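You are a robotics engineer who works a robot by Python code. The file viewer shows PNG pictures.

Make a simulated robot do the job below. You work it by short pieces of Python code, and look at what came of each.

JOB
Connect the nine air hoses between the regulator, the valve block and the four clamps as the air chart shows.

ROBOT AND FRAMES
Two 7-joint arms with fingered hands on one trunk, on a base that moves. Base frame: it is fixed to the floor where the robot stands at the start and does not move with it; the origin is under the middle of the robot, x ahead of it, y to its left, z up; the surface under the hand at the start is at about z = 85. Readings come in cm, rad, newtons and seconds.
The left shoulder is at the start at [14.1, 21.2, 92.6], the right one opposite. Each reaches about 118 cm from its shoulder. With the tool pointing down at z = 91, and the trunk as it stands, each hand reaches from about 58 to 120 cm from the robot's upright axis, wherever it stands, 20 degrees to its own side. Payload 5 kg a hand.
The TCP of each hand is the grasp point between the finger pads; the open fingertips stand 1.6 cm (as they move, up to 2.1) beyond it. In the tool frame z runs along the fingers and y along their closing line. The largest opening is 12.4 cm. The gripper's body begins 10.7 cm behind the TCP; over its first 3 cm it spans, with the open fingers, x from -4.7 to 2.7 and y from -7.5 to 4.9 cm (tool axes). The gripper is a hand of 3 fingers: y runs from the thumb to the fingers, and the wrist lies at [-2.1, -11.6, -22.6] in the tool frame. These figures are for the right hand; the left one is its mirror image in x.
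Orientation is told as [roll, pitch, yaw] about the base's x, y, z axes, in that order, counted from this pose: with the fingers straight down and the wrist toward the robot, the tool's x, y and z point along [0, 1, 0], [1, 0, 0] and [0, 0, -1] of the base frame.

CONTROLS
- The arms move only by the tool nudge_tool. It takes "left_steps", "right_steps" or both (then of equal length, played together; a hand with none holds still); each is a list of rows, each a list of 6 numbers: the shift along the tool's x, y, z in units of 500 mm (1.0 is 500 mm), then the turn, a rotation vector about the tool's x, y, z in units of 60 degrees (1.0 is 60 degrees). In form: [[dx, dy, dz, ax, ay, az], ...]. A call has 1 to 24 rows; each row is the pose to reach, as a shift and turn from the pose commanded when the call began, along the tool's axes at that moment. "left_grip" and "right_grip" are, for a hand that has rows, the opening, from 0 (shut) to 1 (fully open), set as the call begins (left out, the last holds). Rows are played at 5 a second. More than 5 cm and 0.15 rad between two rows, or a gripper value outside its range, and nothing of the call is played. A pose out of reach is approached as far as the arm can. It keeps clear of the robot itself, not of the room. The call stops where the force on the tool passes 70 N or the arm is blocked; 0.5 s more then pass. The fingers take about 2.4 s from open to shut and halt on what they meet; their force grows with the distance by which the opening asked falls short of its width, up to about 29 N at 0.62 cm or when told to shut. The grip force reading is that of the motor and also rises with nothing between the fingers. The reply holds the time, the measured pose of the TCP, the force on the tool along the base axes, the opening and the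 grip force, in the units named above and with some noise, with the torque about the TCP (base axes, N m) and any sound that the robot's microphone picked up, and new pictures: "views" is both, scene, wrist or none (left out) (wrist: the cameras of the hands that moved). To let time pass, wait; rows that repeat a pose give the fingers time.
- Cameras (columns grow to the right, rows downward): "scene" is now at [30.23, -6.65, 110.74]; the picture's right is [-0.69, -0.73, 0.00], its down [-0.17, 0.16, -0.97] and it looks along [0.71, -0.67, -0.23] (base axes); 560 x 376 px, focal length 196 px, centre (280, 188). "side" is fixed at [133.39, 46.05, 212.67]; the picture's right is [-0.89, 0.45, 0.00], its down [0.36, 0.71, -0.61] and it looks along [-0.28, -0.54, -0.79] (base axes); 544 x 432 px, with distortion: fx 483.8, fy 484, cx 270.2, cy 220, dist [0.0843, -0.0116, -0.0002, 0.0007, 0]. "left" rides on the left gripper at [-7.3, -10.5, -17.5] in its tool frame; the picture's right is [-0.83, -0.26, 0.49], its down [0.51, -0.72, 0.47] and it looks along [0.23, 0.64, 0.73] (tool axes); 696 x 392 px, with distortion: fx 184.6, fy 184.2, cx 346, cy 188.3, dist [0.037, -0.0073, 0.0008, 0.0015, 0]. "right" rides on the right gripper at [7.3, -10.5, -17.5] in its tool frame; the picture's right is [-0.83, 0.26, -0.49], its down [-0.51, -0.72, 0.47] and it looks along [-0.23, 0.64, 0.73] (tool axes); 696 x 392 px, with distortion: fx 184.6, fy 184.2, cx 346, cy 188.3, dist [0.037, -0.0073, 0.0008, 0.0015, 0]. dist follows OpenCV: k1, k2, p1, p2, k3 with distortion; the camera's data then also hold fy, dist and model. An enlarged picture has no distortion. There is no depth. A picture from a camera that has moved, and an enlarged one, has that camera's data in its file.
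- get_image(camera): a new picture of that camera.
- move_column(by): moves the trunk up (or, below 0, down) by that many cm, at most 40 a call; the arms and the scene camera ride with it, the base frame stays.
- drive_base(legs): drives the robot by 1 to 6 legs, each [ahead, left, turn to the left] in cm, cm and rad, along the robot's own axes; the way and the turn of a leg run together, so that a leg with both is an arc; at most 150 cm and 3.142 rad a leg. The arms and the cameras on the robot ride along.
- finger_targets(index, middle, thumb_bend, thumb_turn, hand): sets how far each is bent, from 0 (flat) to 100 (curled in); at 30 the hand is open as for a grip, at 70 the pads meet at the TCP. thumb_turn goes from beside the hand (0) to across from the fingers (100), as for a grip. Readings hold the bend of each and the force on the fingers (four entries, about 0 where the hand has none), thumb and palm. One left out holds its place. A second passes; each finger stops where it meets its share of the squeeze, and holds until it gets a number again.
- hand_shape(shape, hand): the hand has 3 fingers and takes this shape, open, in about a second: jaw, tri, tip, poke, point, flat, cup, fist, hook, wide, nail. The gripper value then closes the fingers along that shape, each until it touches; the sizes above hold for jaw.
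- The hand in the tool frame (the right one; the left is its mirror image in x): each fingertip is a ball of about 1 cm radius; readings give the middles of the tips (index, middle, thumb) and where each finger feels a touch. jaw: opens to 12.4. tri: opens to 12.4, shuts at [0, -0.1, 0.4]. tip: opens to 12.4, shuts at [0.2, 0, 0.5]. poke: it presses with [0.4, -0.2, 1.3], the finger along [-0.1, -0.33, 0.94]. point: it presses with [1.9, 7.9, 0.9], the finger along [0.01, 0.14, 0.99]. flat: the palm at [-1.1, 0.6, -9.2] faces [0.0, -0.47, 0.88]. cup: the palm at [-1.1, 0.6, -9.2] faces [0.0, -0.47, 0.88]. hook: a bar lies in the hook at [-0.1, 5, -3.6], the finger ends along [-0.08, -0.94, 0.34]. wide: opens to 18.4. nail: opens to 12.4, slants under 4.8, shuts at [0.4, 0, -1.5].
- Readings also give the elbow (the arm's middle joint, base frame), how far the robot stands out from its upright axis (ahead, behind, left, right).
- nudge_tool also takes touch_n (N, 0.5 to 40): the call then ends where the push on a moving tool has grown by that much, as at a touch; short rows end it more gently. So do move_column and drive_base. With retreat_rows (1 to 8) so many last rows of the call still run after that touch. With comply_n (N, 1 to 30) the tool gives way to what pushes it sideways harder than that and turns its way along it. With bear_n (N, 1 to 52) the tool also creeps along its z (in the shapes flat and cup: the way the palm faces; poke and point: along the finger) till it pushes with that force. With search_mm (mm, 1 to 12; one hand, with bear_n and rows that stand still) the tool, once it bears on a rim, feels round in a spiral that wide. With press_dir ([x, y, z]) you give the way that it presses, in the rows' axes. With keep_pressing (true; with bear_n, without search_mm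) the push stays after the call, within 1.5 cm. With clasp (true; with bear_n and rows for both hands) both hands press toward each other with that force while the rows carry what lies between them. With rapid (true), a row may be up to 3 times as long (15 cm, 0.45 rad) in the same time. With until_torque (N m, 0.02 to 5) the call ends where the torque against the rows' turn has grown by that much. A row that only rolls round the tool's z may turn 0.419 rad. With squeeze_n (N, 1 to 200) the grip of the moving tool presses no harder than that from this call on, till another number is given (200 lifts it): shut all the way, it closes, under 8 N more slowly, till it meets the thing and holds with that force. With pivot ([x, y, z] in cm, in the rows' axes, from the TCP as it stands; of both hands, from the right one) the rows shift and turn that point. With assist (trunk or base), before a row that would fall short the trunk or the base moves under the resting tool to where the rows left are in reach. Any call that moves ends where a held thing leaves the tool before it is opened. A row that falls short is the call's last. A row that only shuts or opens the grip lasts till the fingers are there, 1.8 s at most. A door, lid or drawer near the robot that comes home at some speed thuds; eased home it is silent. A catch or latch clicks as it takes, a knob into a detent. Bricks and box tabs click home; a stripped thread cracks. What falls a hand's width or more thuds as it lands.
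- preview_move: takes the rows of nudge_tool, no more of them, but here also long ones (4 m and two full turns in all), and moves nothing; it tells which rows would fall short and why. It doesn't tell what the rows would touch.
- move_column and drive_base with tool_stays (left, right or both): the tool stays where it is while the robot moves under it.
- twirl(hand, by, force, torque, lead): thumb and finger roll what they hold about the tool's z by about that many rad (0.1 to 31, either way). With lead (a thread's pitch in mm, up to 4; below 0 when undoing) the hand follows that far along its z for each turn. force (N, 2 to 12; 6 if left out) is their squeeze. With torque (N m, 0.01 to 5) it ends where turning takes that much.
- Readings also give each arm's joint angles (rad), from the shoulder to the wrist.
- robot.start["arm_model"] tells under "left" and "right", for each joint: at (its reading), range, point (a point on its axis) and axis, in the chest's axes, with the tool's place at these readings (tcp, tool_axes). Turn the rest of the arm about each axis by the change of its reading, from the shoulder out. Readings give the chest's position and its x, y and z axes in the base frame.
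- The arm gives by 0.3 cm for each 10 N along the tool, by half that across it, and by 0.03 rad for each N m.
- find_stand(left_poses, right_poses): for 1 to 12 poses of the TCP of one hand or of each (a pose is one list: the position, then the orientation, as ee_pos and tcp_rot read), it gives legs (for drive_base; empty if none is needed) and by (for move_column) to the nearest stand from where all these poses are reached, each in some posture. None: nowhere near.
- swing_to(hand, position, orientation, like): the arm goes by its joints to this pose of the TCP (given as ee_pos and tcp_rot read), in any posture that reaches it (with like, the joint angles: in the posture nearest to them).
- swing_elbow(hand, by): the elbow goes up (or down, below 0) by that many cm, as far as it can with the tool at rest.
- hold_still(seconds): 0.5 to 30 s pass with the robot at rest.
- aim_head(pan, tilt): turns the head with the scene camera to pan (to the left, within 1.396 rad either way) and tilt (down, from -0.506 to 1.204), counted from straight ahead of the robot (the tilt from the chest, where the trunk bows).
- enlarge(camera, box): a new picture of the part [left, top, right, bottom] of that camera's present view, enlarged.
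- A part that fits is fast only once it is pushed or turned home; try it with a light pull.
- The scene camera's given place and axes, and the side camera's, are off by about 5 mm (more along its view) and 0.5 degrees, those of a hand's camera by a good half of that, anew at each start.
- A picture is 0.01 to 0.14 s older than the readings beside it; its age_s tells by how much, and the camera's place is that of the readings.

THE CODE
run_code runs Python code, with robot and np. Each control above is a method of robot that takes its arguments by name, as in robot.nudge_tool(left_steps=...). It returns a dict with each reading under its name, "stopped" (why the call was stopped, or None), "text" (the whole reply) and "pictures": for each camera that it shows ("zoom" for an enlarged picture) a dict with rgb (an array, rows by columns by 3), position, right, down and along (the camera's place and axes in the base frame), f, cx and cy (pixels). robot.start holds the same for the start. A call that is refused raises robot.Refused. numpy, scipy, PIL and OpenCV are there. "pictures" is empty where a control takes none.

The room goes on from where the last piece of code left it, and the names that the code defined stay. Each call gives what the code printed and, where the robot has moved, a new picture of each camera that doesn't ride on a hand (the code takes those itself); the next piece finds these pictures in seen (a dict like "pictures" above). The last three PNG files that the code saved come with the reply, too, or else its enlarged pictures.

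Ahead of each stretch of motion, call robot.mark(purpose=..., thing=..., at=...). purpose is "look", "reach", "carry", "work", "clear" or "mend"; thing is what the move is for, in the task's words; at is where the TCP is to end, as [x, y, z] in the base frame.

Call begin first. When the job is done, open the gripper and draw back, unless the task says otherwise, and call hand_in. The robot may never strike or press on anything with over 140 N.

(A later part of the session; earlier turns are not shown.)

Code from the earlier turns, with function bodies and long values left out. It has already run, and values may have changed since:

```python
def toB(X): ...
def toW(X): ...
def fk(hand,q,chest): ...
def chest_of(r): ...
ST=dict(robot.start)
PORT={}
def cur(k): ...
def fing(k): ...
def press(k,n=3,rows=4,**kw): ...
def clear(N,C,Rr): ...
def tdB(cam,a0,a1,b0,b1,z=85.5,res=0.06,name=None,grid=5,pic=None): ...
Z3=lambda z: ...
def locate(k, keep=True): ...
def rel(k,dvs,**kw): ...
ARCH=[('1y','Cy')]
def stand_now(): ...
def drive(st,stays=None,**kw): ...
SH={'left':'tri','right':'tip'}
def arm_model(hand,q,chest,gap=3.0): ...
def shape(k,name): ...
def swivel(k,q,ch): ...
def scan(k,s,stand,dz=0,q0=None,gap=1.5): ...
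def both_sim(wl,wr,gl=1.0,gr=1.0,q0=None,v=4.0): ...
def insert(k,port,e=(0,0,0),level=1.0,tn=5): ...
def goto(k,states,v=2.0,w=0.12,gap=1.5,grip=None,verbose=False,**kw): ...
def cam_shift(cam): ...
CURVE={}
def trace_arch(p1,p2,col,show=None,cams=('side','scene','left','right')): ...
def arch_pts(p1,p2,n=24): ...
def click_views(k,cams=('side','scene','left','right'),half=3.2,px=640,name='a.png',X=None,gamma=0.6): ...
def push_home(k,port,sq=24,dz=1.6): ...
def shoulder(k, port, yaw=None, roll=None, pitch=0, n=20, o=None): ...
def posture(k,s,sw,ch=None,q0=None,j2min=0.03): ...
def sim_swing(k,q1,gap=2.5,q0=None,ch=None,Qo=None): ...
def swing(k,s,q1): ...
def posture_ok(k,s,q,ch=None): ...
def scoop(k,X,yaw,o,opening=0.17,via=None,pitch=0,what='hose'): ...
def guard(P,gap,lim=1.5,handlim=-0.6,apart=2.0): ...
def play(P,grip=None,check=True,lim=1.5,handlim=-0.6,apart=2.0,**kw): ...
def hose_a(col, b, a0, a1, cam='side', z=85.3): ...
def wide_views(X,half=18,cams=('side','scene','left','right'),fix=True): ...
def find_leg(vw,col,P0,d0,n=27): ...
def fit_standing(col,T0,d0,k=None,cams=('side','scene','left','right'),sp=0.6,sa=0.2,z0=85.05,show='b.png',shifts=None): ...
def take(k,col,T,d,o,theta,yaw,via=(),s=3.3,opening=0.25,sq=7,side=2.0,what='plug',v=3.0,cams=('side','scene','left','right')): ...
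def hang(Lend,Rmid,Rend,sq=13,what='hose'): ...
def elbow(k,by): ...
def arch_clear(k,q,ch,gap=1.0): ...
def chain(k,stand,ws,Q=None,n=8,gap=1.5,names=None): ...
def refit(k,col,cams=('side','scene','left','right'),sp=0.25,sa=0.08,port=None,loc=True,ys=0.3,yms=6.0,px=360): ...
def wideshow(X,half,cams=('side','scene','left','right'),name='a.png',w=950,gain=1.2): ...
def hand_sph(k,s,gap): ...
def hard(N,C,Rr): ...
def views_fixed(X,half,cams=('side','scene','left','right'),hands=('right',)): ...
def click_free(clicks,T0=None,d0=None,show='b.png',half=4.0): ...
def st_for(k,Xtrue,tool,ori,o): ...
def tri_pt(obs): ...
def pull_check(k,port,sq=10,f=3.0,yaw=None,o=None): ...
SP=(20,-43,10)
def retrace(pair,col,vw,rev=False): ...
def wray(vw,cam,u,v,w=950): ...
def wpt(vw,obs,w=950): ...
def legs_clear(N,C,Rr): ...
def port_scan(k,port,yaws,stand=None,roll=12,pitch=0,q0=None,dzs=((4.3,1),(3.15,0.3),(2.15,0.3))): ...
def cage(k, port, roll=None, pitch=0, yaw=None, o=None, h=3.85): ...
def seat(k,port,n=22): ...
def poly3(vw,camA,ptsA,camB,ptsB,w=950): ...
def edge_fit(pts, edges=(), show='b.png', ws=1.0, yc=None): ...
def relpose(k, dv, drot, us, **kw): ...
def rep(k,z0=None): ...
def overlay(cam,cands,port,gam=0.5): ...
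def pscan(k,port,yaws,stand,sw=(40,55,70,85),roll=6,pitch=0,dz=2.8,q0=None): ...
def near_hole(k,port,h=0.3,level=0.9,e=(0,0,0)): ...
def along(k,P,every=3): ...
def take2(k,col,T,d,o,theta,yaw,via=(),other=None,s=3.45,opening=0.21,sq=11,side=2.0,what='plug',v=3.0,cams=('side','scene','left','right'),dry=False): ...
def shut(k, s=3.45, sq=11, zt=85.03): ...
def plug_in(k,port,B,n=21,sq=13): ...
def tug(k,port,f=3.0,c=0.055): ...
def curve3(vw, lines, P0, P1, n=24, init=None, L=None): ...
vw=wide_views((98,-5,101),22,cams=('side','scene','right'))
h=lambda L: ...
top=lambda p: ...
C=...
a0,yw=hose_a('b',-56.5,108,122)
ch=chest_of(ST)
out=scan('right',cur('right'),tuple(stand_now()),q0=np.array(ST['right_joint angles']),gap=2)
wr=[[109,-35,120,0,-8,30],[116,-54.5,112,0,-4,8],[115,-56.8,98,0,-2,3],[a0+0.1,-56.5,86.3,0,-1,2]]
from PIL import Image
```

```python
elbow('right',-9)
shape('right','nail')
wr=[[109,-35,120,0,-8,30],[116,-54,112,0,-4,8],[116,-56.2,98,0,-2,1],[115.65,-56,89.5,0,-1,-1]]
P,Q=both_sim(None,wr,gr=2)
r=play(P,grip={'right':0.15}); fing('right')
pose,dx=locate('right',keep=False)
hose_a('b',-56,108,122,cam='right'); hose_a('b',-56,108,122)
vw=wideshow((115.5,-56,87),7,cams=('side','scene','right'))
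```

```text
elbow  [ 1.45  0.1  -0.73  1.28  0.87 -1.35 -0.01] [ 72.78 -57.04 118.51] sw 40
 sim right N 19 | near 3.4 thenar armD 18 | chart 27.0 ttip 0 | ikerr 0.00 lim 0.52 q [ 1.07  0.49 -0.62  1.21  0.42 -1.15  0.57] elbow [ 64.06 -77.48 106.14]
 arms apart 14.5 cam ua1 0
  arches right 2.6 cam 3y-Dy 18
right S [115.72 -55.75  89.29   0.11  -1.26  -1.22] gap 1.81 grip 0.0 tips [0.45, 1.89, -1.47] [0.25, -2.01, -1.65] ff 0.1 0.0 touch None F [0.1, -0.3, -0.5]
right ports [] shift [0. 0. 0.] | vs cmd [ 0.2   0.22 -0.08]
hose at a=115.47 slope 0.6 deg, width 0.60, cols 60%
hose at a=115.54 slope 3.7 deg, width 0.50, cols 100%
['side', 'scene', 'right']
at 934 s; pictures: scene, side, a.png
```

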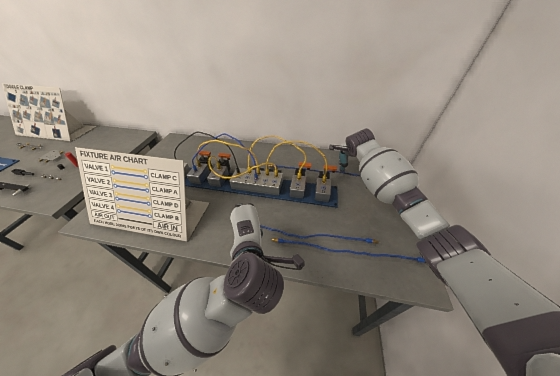

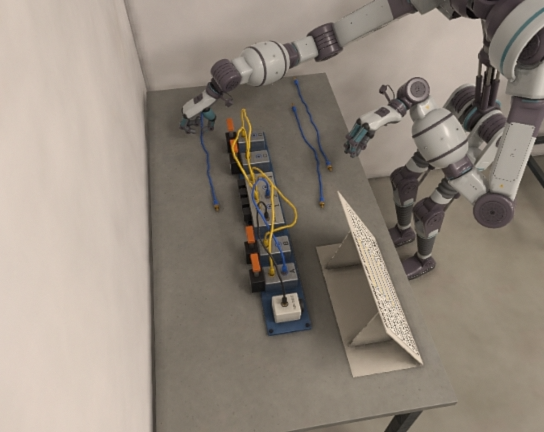

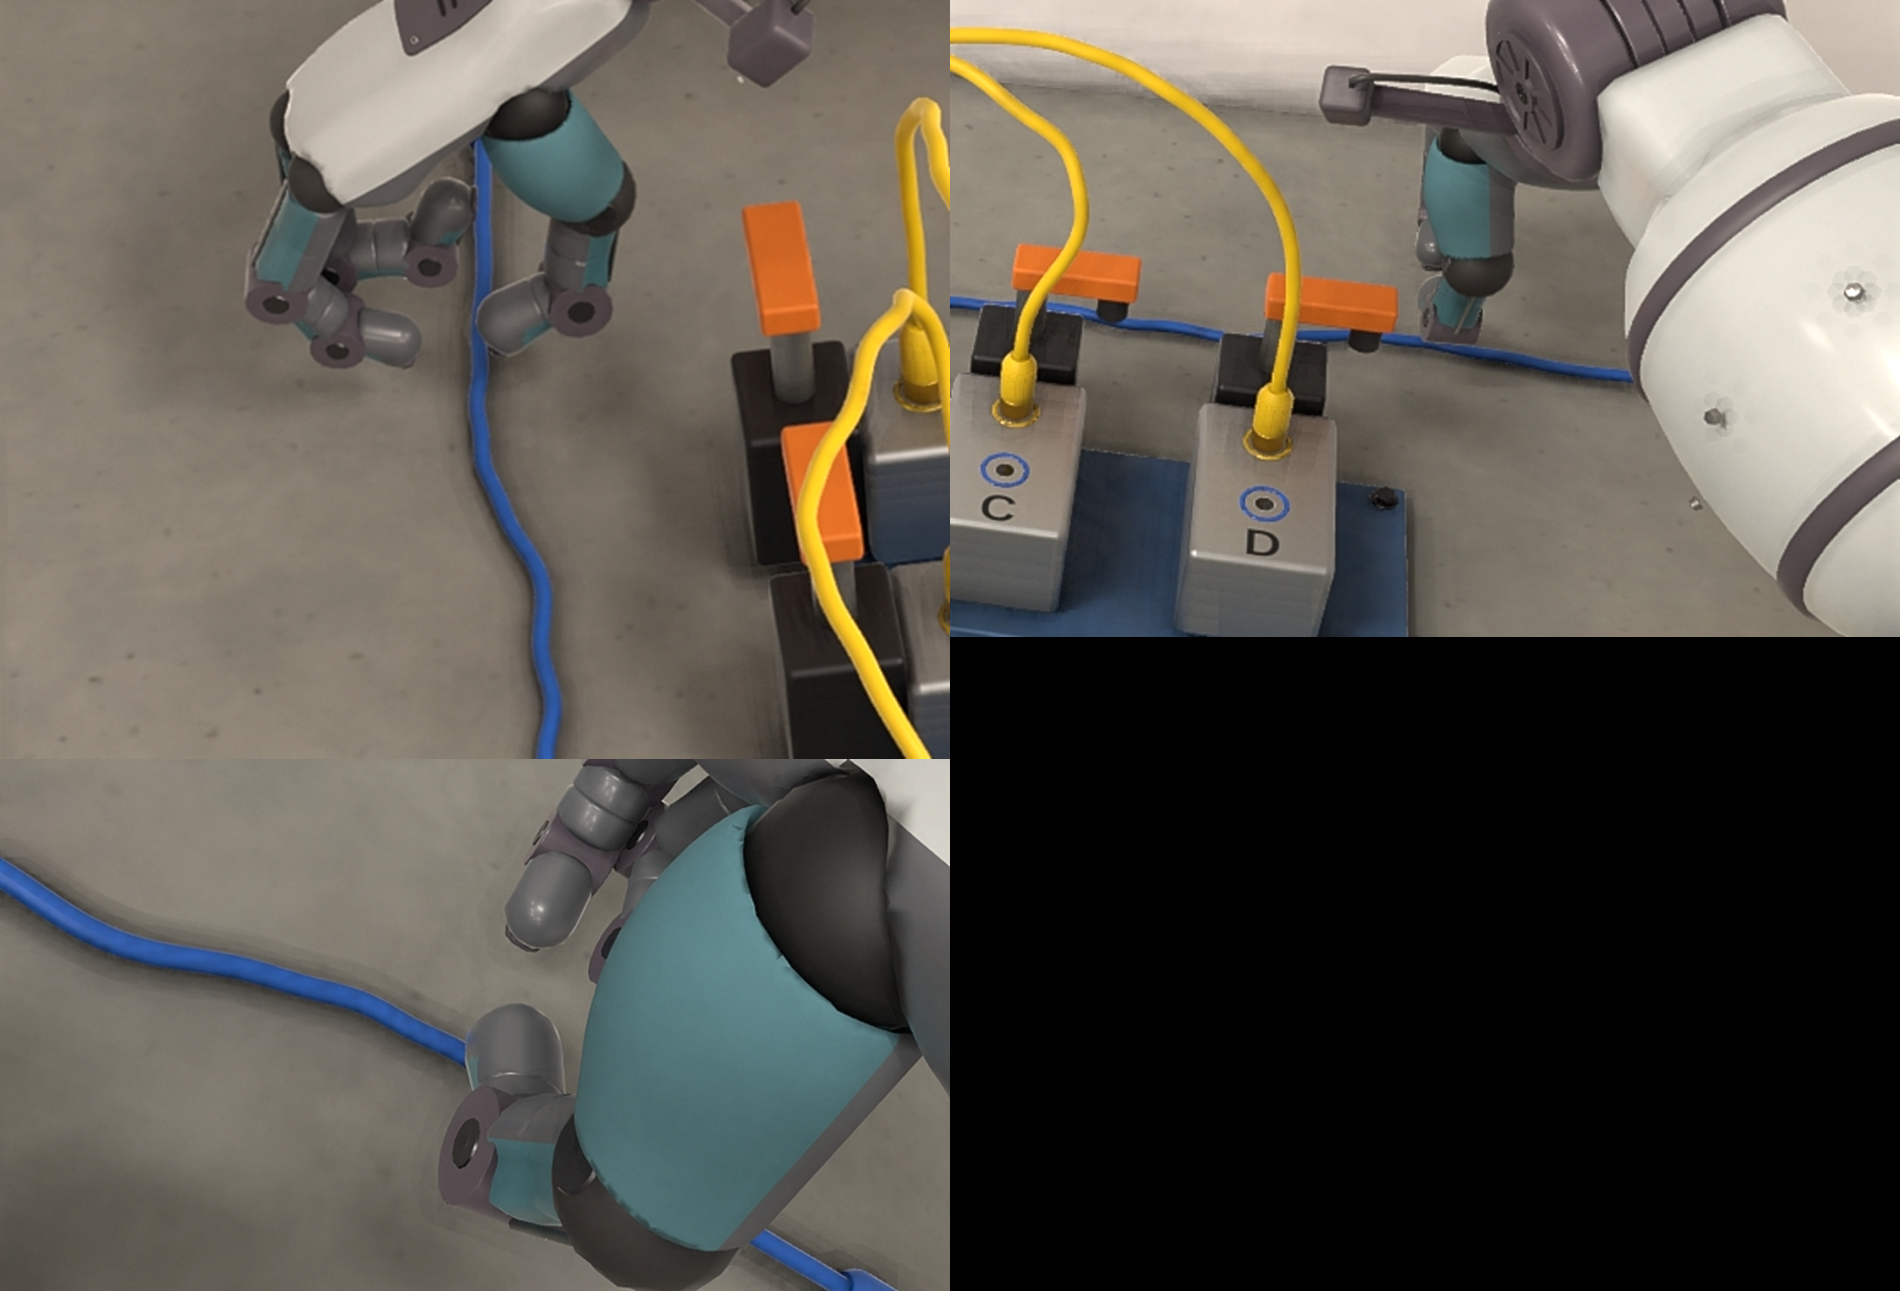

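```python
P,Q=both_sim(None,[[115.62,-56,86.3,0,-1,-1]],gr=1.8,v=1.5)
N,C,Rr=arm_model('right',Q['right'],chest_of(ST),1.8); keep=[i for i,n in enumerate(N) if 'tip' not in n and 'DIP' not in n and n not in('imid','tdist','tIP')]
print(clear([N[i] for i in keep],C[keep],Rr[keep]))
r=play(P); 
for i in range(3):
    r=press('right',n=3.5,rows=4); rep('right')
    ff=ST['right_finger forces']
    if min(ff[0],ff[4])>0.7 or max(ff[0],ff[4])>2.5: break
r=press('right',n=3.5,rows=3,right_grip=0.0,squeeze_n=5); rep('right')
r=rel('right',[Z3(z) for z in (0.8,1.6,2.6,3.6,4.6)]); rep('right')
vw=wideshow((115.5,-56,89),7,cams=('side','scene','right'))
```

```text
sim right N 4 | near 1.7 imid table 3 | chart 52.4 cam 0 | ikerr 0.00 lim 0.86 q [ 1.04  0.47 -0.61  1.16  0.4  -1.1   0.56] elbow [ 63.47 -76.66 105.09]
 arms apart 23.1 wr1 ua2 3
  arches right 1.7 cam 3y-Dy 3
((2.6, 'mPIP', 'table'), (52.7, 'cam'))
right S [115.87 -55.86  86.01   0.11  -1.26  -1.22] gap 1.87 grip 0.0 tips [0.45, 1.89, -1.47] [0.28, -2.01, -1.69] ff 1.4 1.1 touch [[0.93, 1.26, -0.55], None, [0.07, -1.84, -0.58]] F [0.14, -0.04, 0.69]
   sank -86.01 F [0.15 0.   0.69] M [0.02 0.02 0.03] [1.4, 0.1, 0.0, 0.0, 1.1, 0.0] [[0.45, 1.89, -1.47], [-1.25, -0.4, -5.68], [0.28, -2.01, -1.69]]
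right S [115.86 -55.81  86.     0.11  -1.26  -1.22] gap 0.1 grip 0.0 tips [0.69, 0.91, -1.54] [0.39, -1.24, -1.57] ff 3.4 0.5 touch [[1.21, 0.34, -0.5], None, [0.32, -1.15, -0.6]] F [0.25, -0.57, 3.69]
   sank -86.00 F [ 0.41 -0.47  3.69] M [ 0.04  0.04 -0.04] [3.4, 0.0, 0.0, 0.0, 0.5, 0.1] [[0.69, 0.91, -1.54], [-1.25, -0.4, -5.68], [0.39, -1.24, -1.57]]
  > stops so far: 1
right S [115.83 -55.84  90.46   0.17  -1.15  -1.22] gap 0.01 grip 5.3 tips [0.71, 0.95, -1.37] [0.22, -1.06, -1.57] ff 0.1 0.0 touch None F [0.6, 0.4, 0.1]
   sank -90.46 F [0.46 0.56 0.1 ] M [-0.   -0.02 -0.01] [0.1, 0.0, 0.1, 0.0, 0.0, 0.0] [[0.71, 0.95, -1.37], [-1.31, -0.45, -6.81], [0.22, -1.06, -1.57]]
['side', 'scene', 'right']
at 939 s; pictures: scene, side, a.png
```

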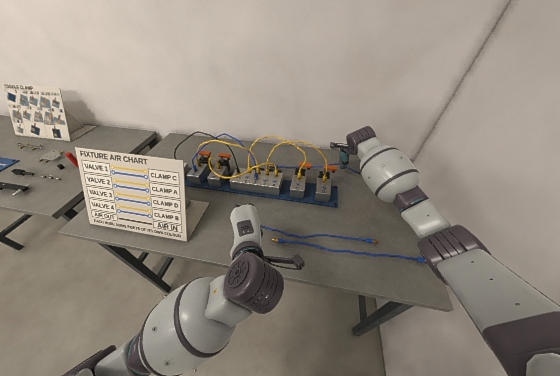

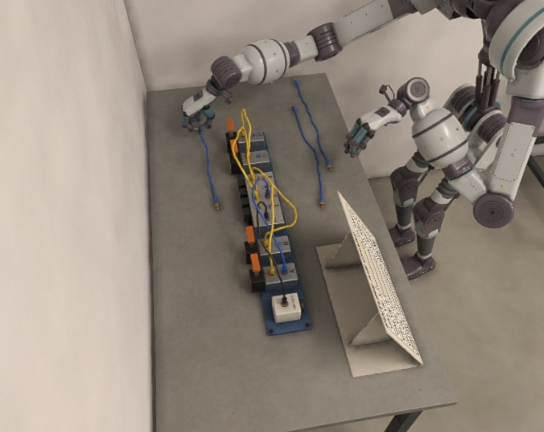

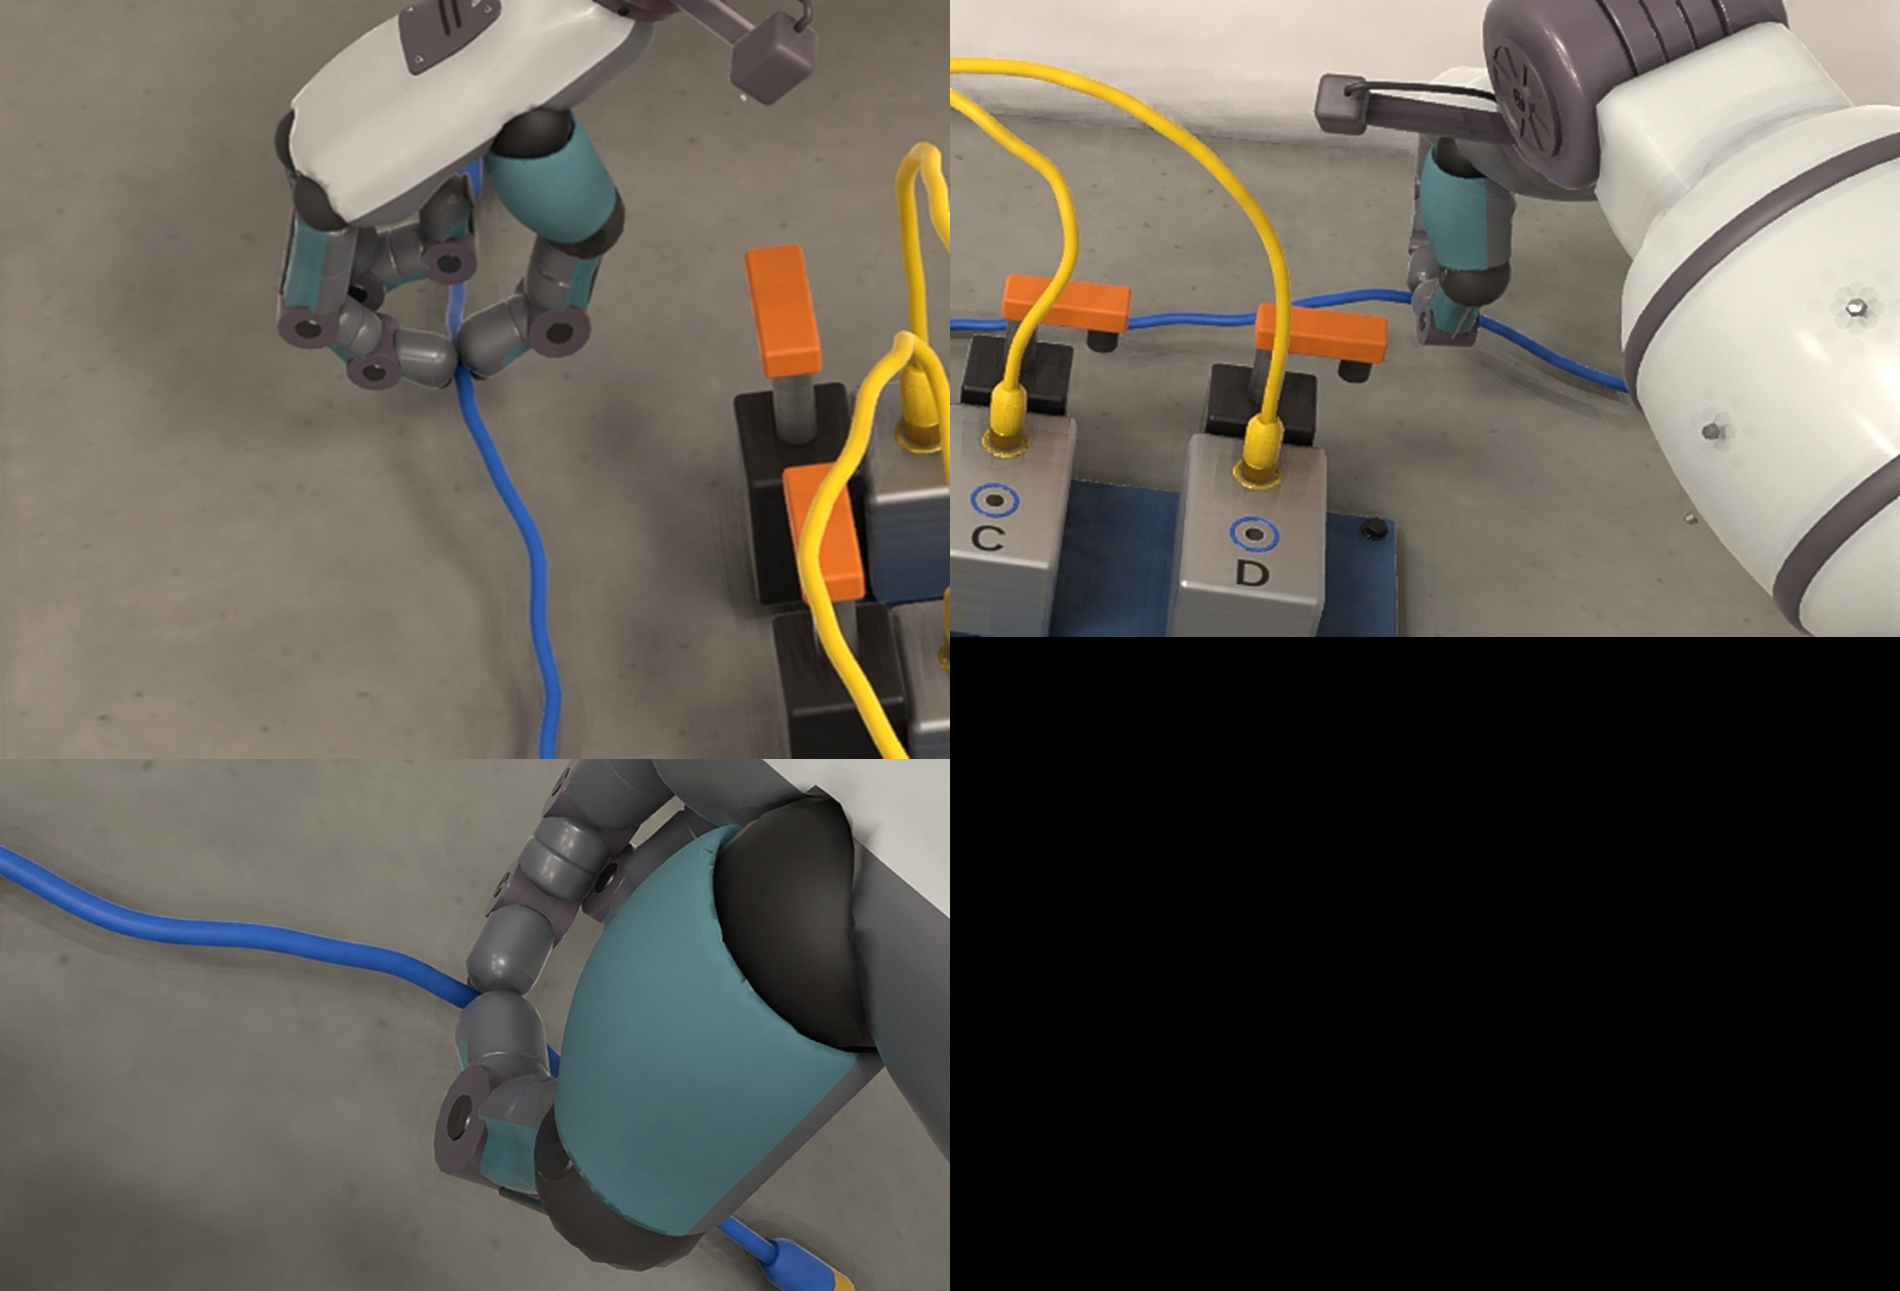

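```python
wr=[[118,-55.5,104,0,-3,-1],[116.5,-58,122,0,-11,0],[112,-60,132,0,-19,0],[100,-60.5,133,0,-27,-2],[89.5,-56,129,0,-32,-5],[86,-45,124,2,-27,-7],[86,-37.5,120.2,7,-20,-5]]
sL=cur('left'); wl=[sL+(np.array([72,-11,94,0,-12,12])-sL)*u for u in (0,0,0.1,0.35,0.65,0.9,1)]
P,Q=both_sim(wl,wr,gl=2.6,gr=0.2); along('right',P,4); along('left',P,6)
pscan('left','1b',(0,15,30,45),tuple(stand_now()),roll=13,dz=2.2,q0=np.array(ST['left_joint angles']),sw=(30,45,60,75))
print(swivel('left',np.array(ST['left_joint angles']),chest_of(ST)))
```

```text
sim left N 24 | near 7.6 mprox CHART 23 | chart 7.6 mprox 23 | ikerr 0.00 lim 0.01 q [ 0.47  0.87 -0.54  2.35  0.21 -1.35  0.93] elbow [ 22.3   14.9  103.18]
 sim right N 24 | near -4.2 el1 wallR 15 | chart 37.1 cam 23 | ikerr 0.00 lim 0.02 q [ 1.09  0.42 -0.69  2.26  0.11 -1.95  1.02] elbow [ 65.06 -73.58 105.76]
 arms apart 22.7 wr2 cam 23
  arches left 14.4 PIP 4y-By 23
  arches right 3.7 cam 3y-Dy 0
0 [116 -56  91   0  -1  -1] el [ 64 -77 106] sw 44 j6 0.82
4 [118 -56 106   0  -4  -1] el [ 68 -77 112] sw 42 j6 0.66
8 [116 -58 122   0 -11   0] el [ 69 -80 117] sw 41 j6 0.54
12 [108 -60 133   0 -23  -1] el [ 67 -86 117] sw 43 j6 0.45
16 [ 91 -57 130   0 -32  -4] el [ 61 -90 112] sw 49 j4 0.19
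20 [ 86 -44 124   2 -27  -7] el [ 65 -79 108] sw 47 j6 0.02
23 [ 86 -38 120   7 -20  -5] el [ 65 -74 106] sw 43 j6 0.06
0 [ 67 -24 100   0 -32  30] el [27 -1 92] sw 31 j4 0.01
6 [ 67 -24 100   0 -32  30] el [27 -1 92] sw 31 j4 0.01
12 [ 68 -22  99   0 -28  27] el [25  3 93] sw 36 j4 0.01
18 [ 71 -14  95   0 -17  16] el [ 23  12 100] sw 52 j4 0.09
23 [ 72 -11  94   0 -12  12] el [ 22  15 103] sw 58 j4 0.16
yaw 0 sw 29 lim 0.66 near (-1.0, 'fa14', 'CHART') chart (-1.0, 'fa14') lo (-1.0, 'PIP', '1y-Cy') hi (-0.9, 'palm2', '2y-Ay') el [44 -1 99]
yaw 0 sw 47 lim 0.80 near (-1.2, 'fa14', 'CHART') chart (-1.2, 'fa14') lo (-1.0, 'PIP', '1y-Cy') hi (-0.9, 'palm2', '2y-Ay') el [ 44   7 104]
yaw 0 sw 58 lim 0.91 near (-0.8, 'fa8', 'CHART') chart (-0.8, 'fa8') lo (-1.0, 'PIP', '1y-Cy') hi (-0.9, 'palm2', '2y-Ay') el [ 44  10 108]
yaw 0 sw 73 lim 0.92 near (-0.6, 'fa8', 'CHART') chart (-0.6, 'fa8') lo (-1.0, 'PIP', '1y-Cy') hi (-0.9, 'palm2', '2y-Ay') el [ 46  14 115]
yaw 15 sw 27 lim 0.61 near (0.5, 'DIP', 'plug1y') chart (1.5, 'fa14') lo (-0.6, 'PIP', '1y-Cy') hi (-0.6, 'tprox', '4y-By') el [44 -2 97]
yaw 15 sw 45 lim 0.72 near (0.4, 'fa14', 'CHART') chart (0.4, 'fa14') lo (-0.6, 'PIP', '1y-Cy') hi (-0.6, 'tprox', '4y-By') el [ 44   5 103]
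yaw 15 sw 61 lim 0.84 near (0.5, 'DIP', 'plug1y') chart (0.5, 'fa14') lo (-0.6, 'PIP', '1y-Cy') hi (-0.6, 'tprox', '4y-By') el [ 45  11 109]
yaw 15 sw 76 lim 0.85 near (0.5, 'DIP', 'plug1y') chart (1.1, 'fa14') lo (-0.6, 'PIP', '1y-Cy') hi (-0.6, 'tprox', '4y-By') el [ 46  14 117]
yaw 30 sw 32 lim 0.55 near (0.4, 'DIP', 'plug1y') chart (3.2, 'fa14') lo (-0.8, 'mPIP', 'IN-OUT') hi (-0.5, 'tprox', '4y-By') el [44 -1 98]
yaw 30 sw 43 lim 0.60 near (0.4, 'DIP', 'plug1y') chart (2.2, 'fa14') lo (-0.8, 'mPIP', 'IN-OUT') hi (-0.5, 'tprox', '4y-By') el [ 44   4 102]
yaw 30 sw 60 lim 0.69 near (0.4, 'DIP', 'plug1y') chart (1.5, 'fa14') lo (-0.8, 'mPIP', 'IN-OUT') hi (-0.5, 'tprox', '4y-By') el [ 46  10 108]
yaw 30 sw 74 lim 0.79 near (0.4, 'DIP', 'plug1y') chart (1.7, 'fa14') lo (-0.8, 'mPIP', 'IN-OUT') hi (-0.5, 'tprox', '4y-By') el [ 47  13 116]
yaw 45 sw 31 lim 0.43 near (0.6, 'tip', 'plug1y') chart (5.3, 'fa19') lo (-0.1, 'mPIP', 'IN-OUT') hi (-0.4, 'tprox', '4y-By') el [45 -3 98]
yaw 45 sw 42 lim 0.45 near (0.6, 'tip', 'plug1y') chart (4.0, 'fa19') lo (-0.1, 'mPIP', 'IN-OUT') hi (-0.4, 'tprox', '4y-By') el [ 46   2 101]
yaw 45 sw 58 lim 0.51 near (0.6, 'tip', 'plug1y') chart (2.9, 'fa14') lo (-0.1, 'mPIP', 'IN-OUT') hi (-0.4, 'tprox', '4y-By') el [ 47   8 108]
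yaw 45 sw 73 lim 0.60 near (0.6, 'tip', 'plug1y') chart (2.5, 'fa14') lo (-0.1, 'mPIP', 'IN-OUT') hi (-0.4, 'tprox', '4y-By') el [ 49  11 115]
31.070680680061106
at 939 s; pictures: none, as the robot has not moved
```

```python
for ro,yw,bb in [(-15,-12,-58.5),(-22,-15,-58),(-25,-5,-58)]:
    wr=[[118,-55.5,104,0.3*ro,-3,0.3*yw],[116.5,-57,122,0.7*ro,-11,0.7*yw],[112,bb,132,ro,-17,yw],[100,bb-0.5,133,ro,-24,yw],[90.5,bb+3.5,129,0.85*ro,-30,yw],[87,-45,124,0.3*ro,-31,0.7*yw],[86,-37.5,120.2,5,-27,-5]]
    P,Q=both_sim(wl,wr,gl=2.6,gr=0.2); along('right',P,4)
```

```text
sim left N 24 | near 7.6 mprox CHART 23 | chart 7.6 mprox 23 | ikerr 0.00 lim 0.01 q [ 0.47  0.87 -0.54  2.35  0.21 -1.35  0.93] elbow [ 22.3   14.9  103.18]
 sim right N 24 | near -4.5 el1 wallR 16 | chart 35.7 cam 23 | ikerr 0.00 lim 0.00 q [ 1.62  0.7  -1.35  2.29  0.35 -1.82  1.59] elbow [ 70.55 -83.61 126.48]
 arms apart 20.3 wr2 cam 23
  arches left 14.4 PIP 4y-By 23
  arches right 3.6 cam 3y-Dy 0
0 [116 -56  91   0  -1  -1] el [ 65 -77 106] sw 44 j6 0.82
4 [118 -56 106  -5  -3  -4] el [ 69 -76 112] sw 43 j6 0.60
8 [117 -57 122 -10 -11  -8] el [ 71 -77 118] sw 45 j6 0.39
12 [109 -59 133 -15 -19 -12] el [ 71 -80 121] sw 48 j6 0.15
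16 [ 92 -57 130 -14 -29 -12] el [ 66 -92 130] sw 76 j6 0.02
20 [ 87 -44 124  -4 -31  -8] el [ 70 -86 130] sw 82 j6 0.05
23 [ 86 -38 120   5 -27  -5] el [ 71 -84 126] sw 80 j6 0.19
 sim left N 24 | near 7.6 mprox CHART 23 | chart 7.6 mprox 23 | ikerr 0.00 lim 0.01 q [ 0.47  0.87 -0.54  2.35  0.21 -1.35  0.93] elbow [ 22.3   14.9  103.18]
 sim right N 24 | near -2.3 el1 wallR 15 | chart 35.7 cam 23 | ikerr 0.00 lim 0.00 q [ 1.96  0.71 -1.71  2.29  0.5  -1.7   1.84] elbow [ 70.92 -83.88 138.16]
 arms apart 20.3 wr2 cam 23
  arches left 14.4 PIP 4y-By 23
  arches right 3.6 cam 3y-Dy 0
0 [116 -56  91   0  -1  -1] el [ 65 -77 106] sw 44 j6 0.82
4 [118 -56 106  -8  -3  -5] el [ 69 -75 113] sw 44 j6 0.57
8 [117 -57 121 -15 -11 -10] el [ 72 -75 119] sw 46 j6 0.34
12 [109 -58 133 -22 -19 -15] el [ 72 -78 123] sw 51 j6 0.07
16 [ 93 -56 130 -20 -29 -15] el [ 66 -90 145] sw 99 j6 0.04
20 [ 87 -44 124  -5 -31 -10] el [ 70 -85 141] sw 99 j6 0.10
23 [ 86 -38 120   5 -27  -5] el [ 71 -84 138] sw 96 j4 0.22
 sim left N 24 | near 7.6 mprox CHART 23 | chart 7.6 mprox 23 | ikerr 0.00 lim 0.01 q [ 0.47  0.87 -0.54  2.35  0.21 -1.35  0.93] elbow [ 22.3   14.9  103.18]
 sim right N 24 | near -3.8 el1 wallR 16 | chart 35.7 cam 23 | ikerr 0.00 lim 0.02 q [ 1.63  0.7  -1.36  2.29  0.35 -1.82  1.59] elbow [ 70.57 -83.63 126.65]
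 arms apart 20.3 wr2 cam 23
  arches left 14.4 PIP 4y-By 23
  arches right 3.6 cam 3y-Dy 0
0 [116 -56  91   0  -1  -1] el [ 65 -77 106] sw 44 j6 0.82
4 [118 -56 106  -9  -3  -2] el [ 69 -76 113] sw 45 j6 0.60
8 [117 -57 121 -17 -11  -3] el [ 71 -77 119] sw 47 j6 0.40
12 [109 -58 133 -25 -19  -5] el [ 71 -80 122] sw 52 j6 0.16
16 [ 93 -56 130 -23 -29  -5] el [ 67 -91 132] sw 79 j6 0.02
20 [ 87 -44 124  -6 -31  -4] el [ 69 -87 130] sw 83 j6 0.10
23 [ 86 -38 120   5 -27  -5] el [ 71 -84 127] sw 80 j6 0.19
at 939 s; pictures: none, as the robot has not moved
```

```python
ch=chest_of(ST); out=scan('right',cur('right'),tuple(stand_now()),q0=np.array(ST['right_joint angles']),gap=0.2)
for w_,pm,bb in [(44,-45,-58),(30,-40,-59),(18,-45,-59.5)]:
    o=out[int(np.argmin([abs(o[0]-w_) for o in out]))]; print('sw',o[0],toB(fk('right',o[3],ch)[2][3]))
    wr=[[118,-55.5,104,0,-4,-1],[116.5,-57,122,0,0.35*pm,-2],[112,bb,132,0,0.6*pm,-4],[101,bb-0.5,133,0,0.85*pm,-6],[91.5,bb+3.5,129,0,pm,-8],[87,-45,124,2,0.9*pm,-7],[86,-37.5,120.2,6,0.7*pm,-5]]
    P,Q=both_sim(wl,wr,gl=2.6,gr=0.2,q0={'right':o[3],'left':np.array(ST['left_joint angles'])}); print('   end sw',swivel('right',Q['right'],ch))
```

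```text
sw 43.90361294285116 [ 64.3  -77.32 106.39]
 sim left N 23 | near 7.6 mprox CHART 22 | chart 7.6 mprox 22 | ikerr 0.00 lim 0.01 q [ 0.47  0.87 -0.54  2.35  0.21 -1.35  0.93] elbow [ 22.3   14.9  103.18]
 sim right N 23 | near -2.9 el1 wallR 15 | chart 35.5 cam 22 | ikerr 0.00 lim 0.11 q [ 1.01  0.42 -0.74  2.31 -0.15 -1.84  0.96] elbow [ 62.71 -73.96 103.04]
 arms apart 19.0 cam cam 22
  arches left 14.4 PIP 4y-By 22
  arches right 3.7 cam 3y-Dy 0
   end sw 42.602033953576374
sw 31.75218550356642 [ 63.18 -73.37 103.39]
 sim left N 24 | near 7.6 mprox CHART 23 | chart 7.6 mprox 23 | ikerr 0.00 lim 0.01 q [ 0.47  0.87 -0.54  2.35  0.21 -1.35  0.93] elbow [ 22.3   14.9  103.18]
 sim right N 24 | near 2.9 el1 wallR 15 | chart 35.9 cam 23 | ikerr 0.00 lim 0.13 q [ 0.93  0.28 -0.6   2.3  -0.19 -1.86  0.79] elbow [ 60.32 -68.56  99.29]
 arms apart 20.2 wr2 cam 23
  arches left 14.4 PIP 4y-By 23
  arches right 3.7 cam 3y-Dy 0
   end sw 31.883348773703553
sw 19.201267133426114 [ 62.24 -68.68 101.21]
 sim left N 24 | near 7.6 mprox CHART 23 | chart 7.6 mprox 23 | ikerr 0.00 lim 0.01 q [ 0.47  0.87 -0.54  2.35  0.21 -1.35  0.93] elbow [ 22.3   14.9  103.18]
 sim right N 24 | near 3.2 el2 table 21 | chart 35.5 cam 23 | ikerr 0.00 lim 0.11 q [ 0.79  0.11 -0.48  2.31 -0.37 -1.73  0.57] elbow [ 54.59 -61.59  94.39]
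 arms apart 16.9 cam fa14 23
  arches left 14.4 PIP 4y-By 23
  arches right 3.7 cam 3y-Dy 0
   end sw 18.157758904471557
at 939 s; pictures: none, as the robot has not moved
```

```python
robot.mark(purpose='carry',thing='blue hose to the near side of the board',at=toW([86,-37.5,120.2]).tolist())
elbow('right',-4)
pm=-40; bb=-59
wr=[[118,-55.5,104,0,-4,-1],[116.5,-57,122,0,0.35*pm,-2],[112,bb,132,0,0.6*pm,-4],[101,bb-0.5,133,0,0.85*pm,-6],[91.5,bb+3.5,129,0,pm,-8],[87,-45,124,2,0.9*pm,-7],[86,-37.5,120.2,6,0.7*pm,-5]]
P,Q=both_sim(None,wr[:3],gr=0.2,v=3.5)
r=play(P); fing('right')
vw=wideshow((108,-55,110),26,cams=('side','scene','left'))
```

```text
elbow  [ 0.99  0.33 -0.29  1.22  0.22 -1.23  0.37] [ 62.42 -71.2  101.89] sw 26
 sim right N 14 | near 4.1 thenar armD 0 | chart 52.1 cam 0 | ikerr 0.00 lim 0.43 q [ 1.25  0.43 -0.23  1.7   0.18 -1.58  0.4 ] elbow [ 68.96 -74.95 112.29]
 arms apart 19.1 cam ua1 0
  arches right 3.6 cam 3y-Dy 0
right S [111.91 -59.06 131.6    0.06 -23.72  -3.85] gap 0.01 grip 5.1 tips [0.71, 0.95, -1.37] [0.22, -1.06, -1.57] ff 0.0 0.0 touch None F [0.7, 0.0, -1.4]
['side', 'scene']
at 946 s; pictures: scene, side, a.png
```

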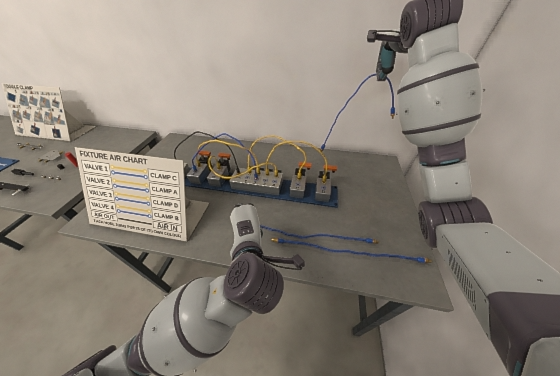

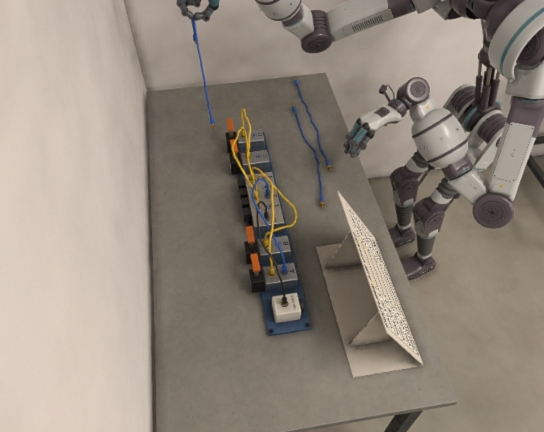

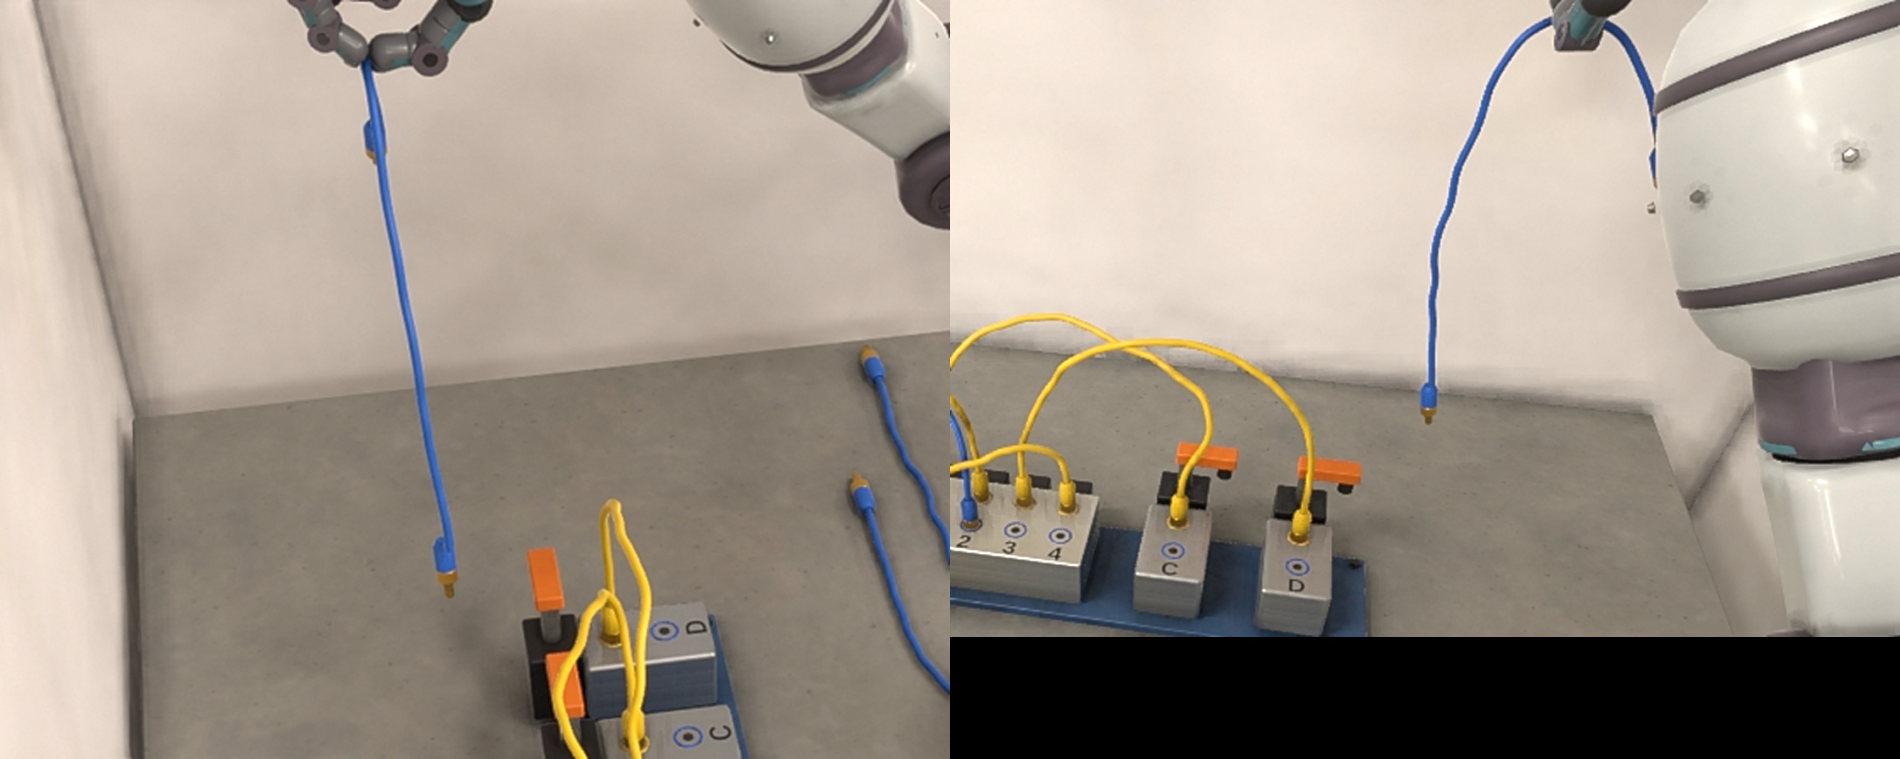

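```python
vw=wideshow((108,-55,110),26,cams=('side','scene'))
```

```text
['side', 'scene']
at 949 s; pictures: a.png
```

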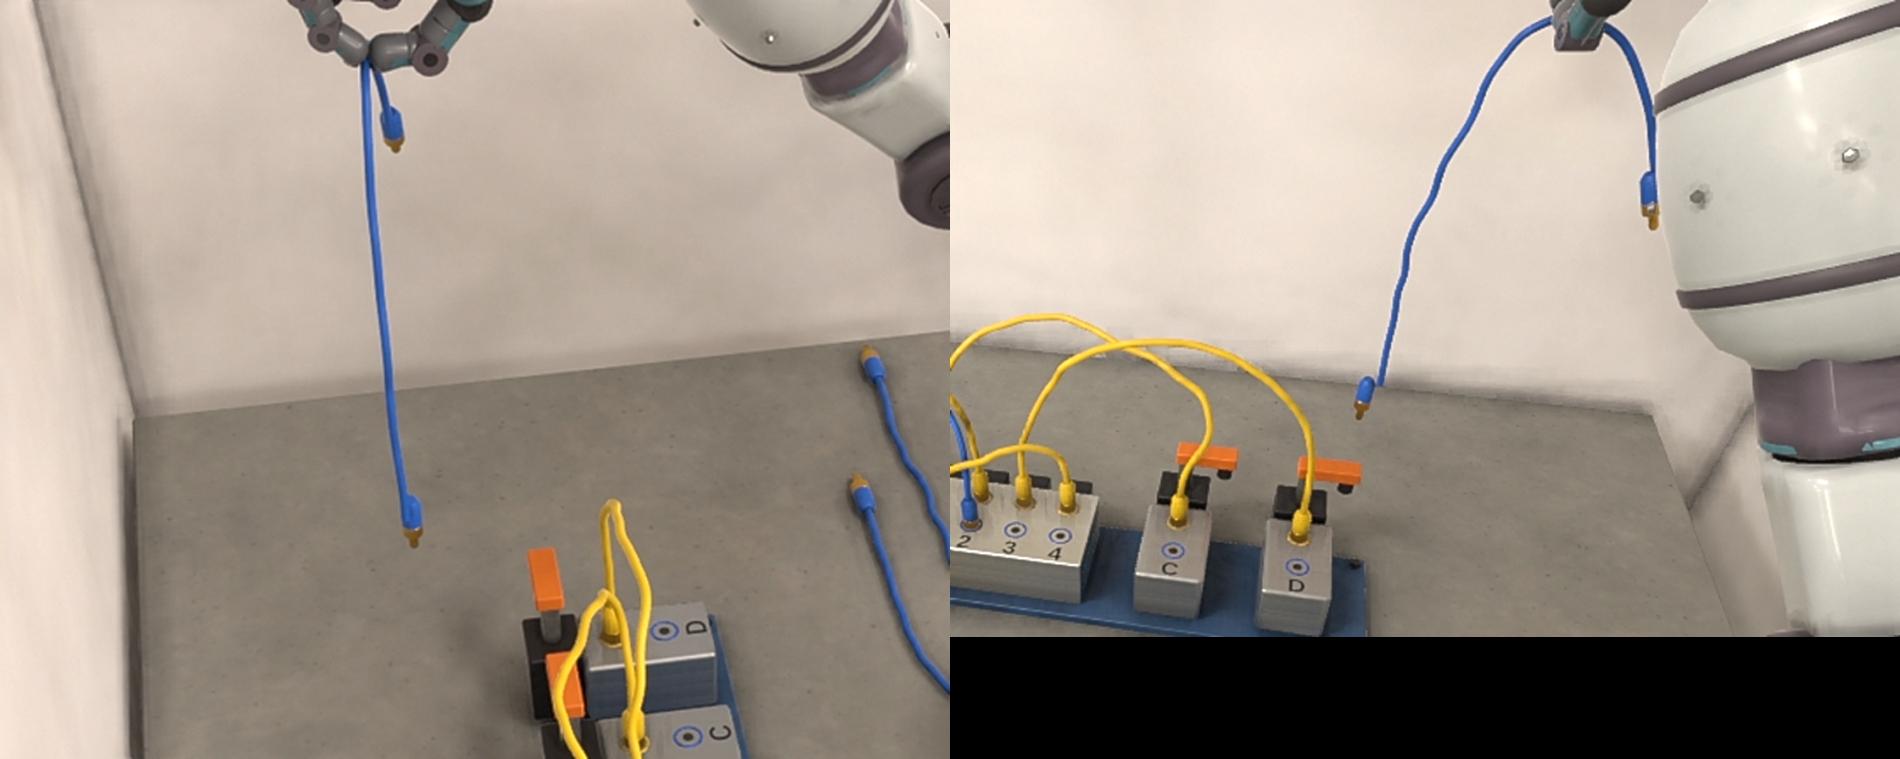

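```python
wr=[[106,-59.5,134.3,0,-31,-5],[99,-59.5,134.3,0,-37,-6],[91.5,-55.5,130,0,-41,-8],[87.3,-45.5,125,2,-37,-7],[86,-38.5,122,5,-30,-5],[86,-37.5,119.7,6,-28,-5]]
sL=cur('left'); wl=[sL+(np.array([72,-11,94,0,-12,12])-sL)*u for u in (0.05,0.2,0.45,0.75,0.95,1)]
P,Q=both_sim(wl,wr,gl=2.6,gr=0.2,v=2.6)
r=play(P,grip={'left':0.21}); fing('right'); fing('left')
vw=wideshow((86,-33,92),12)
```

```text
sim left N 19 | near 7.6 mprox CHART 18 | chart 7.6 mprox 18 | ikerr 0.00 lim 0.00 q [ 0.47  0.87 -0.53  2.36  0.21 -1.35  0.93] elbow [ 22.36  14.86 102.9 ]
 sim right N 19 | near 3.7 el2 table 18 | chart 35.6 cam 18 | ikerr 0.00 lim 0.13 q [ 0.87  0.21 -0.54  2.3  -0.26 -1.83  0.69] elbow [ 58.1  -65.55  96.9 ]
 arms apart 19.0 cam fa14 17
  arches left 14.4 PIP 4y-By 18
  arches right 15.1 DIP 3y-Dy 18
right S [ 85.99 -37.63 119.58   5.96 -28.02  -5.11] gap 0.01 grip 4.9 tips [0.64, 0.8, -1.34] [0.22, -1.06, -1.57] ff 0.0 0.0 touch None F [1.0, 0.6, -1.0]
left S [ 72.05 -10.94  94.11   0.06 -12.03  11.85] gap 2.51 grip 0.0 tips [-1.15, 2.28, 0.51] [-0.03, -2.48, 0.42] ff 0.1 0.0 touch None F [0.5, -0.4, 0.5]
['side', 'scene', 'left', 'right']
at 959 s; pictures: scene, side, a.png
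```

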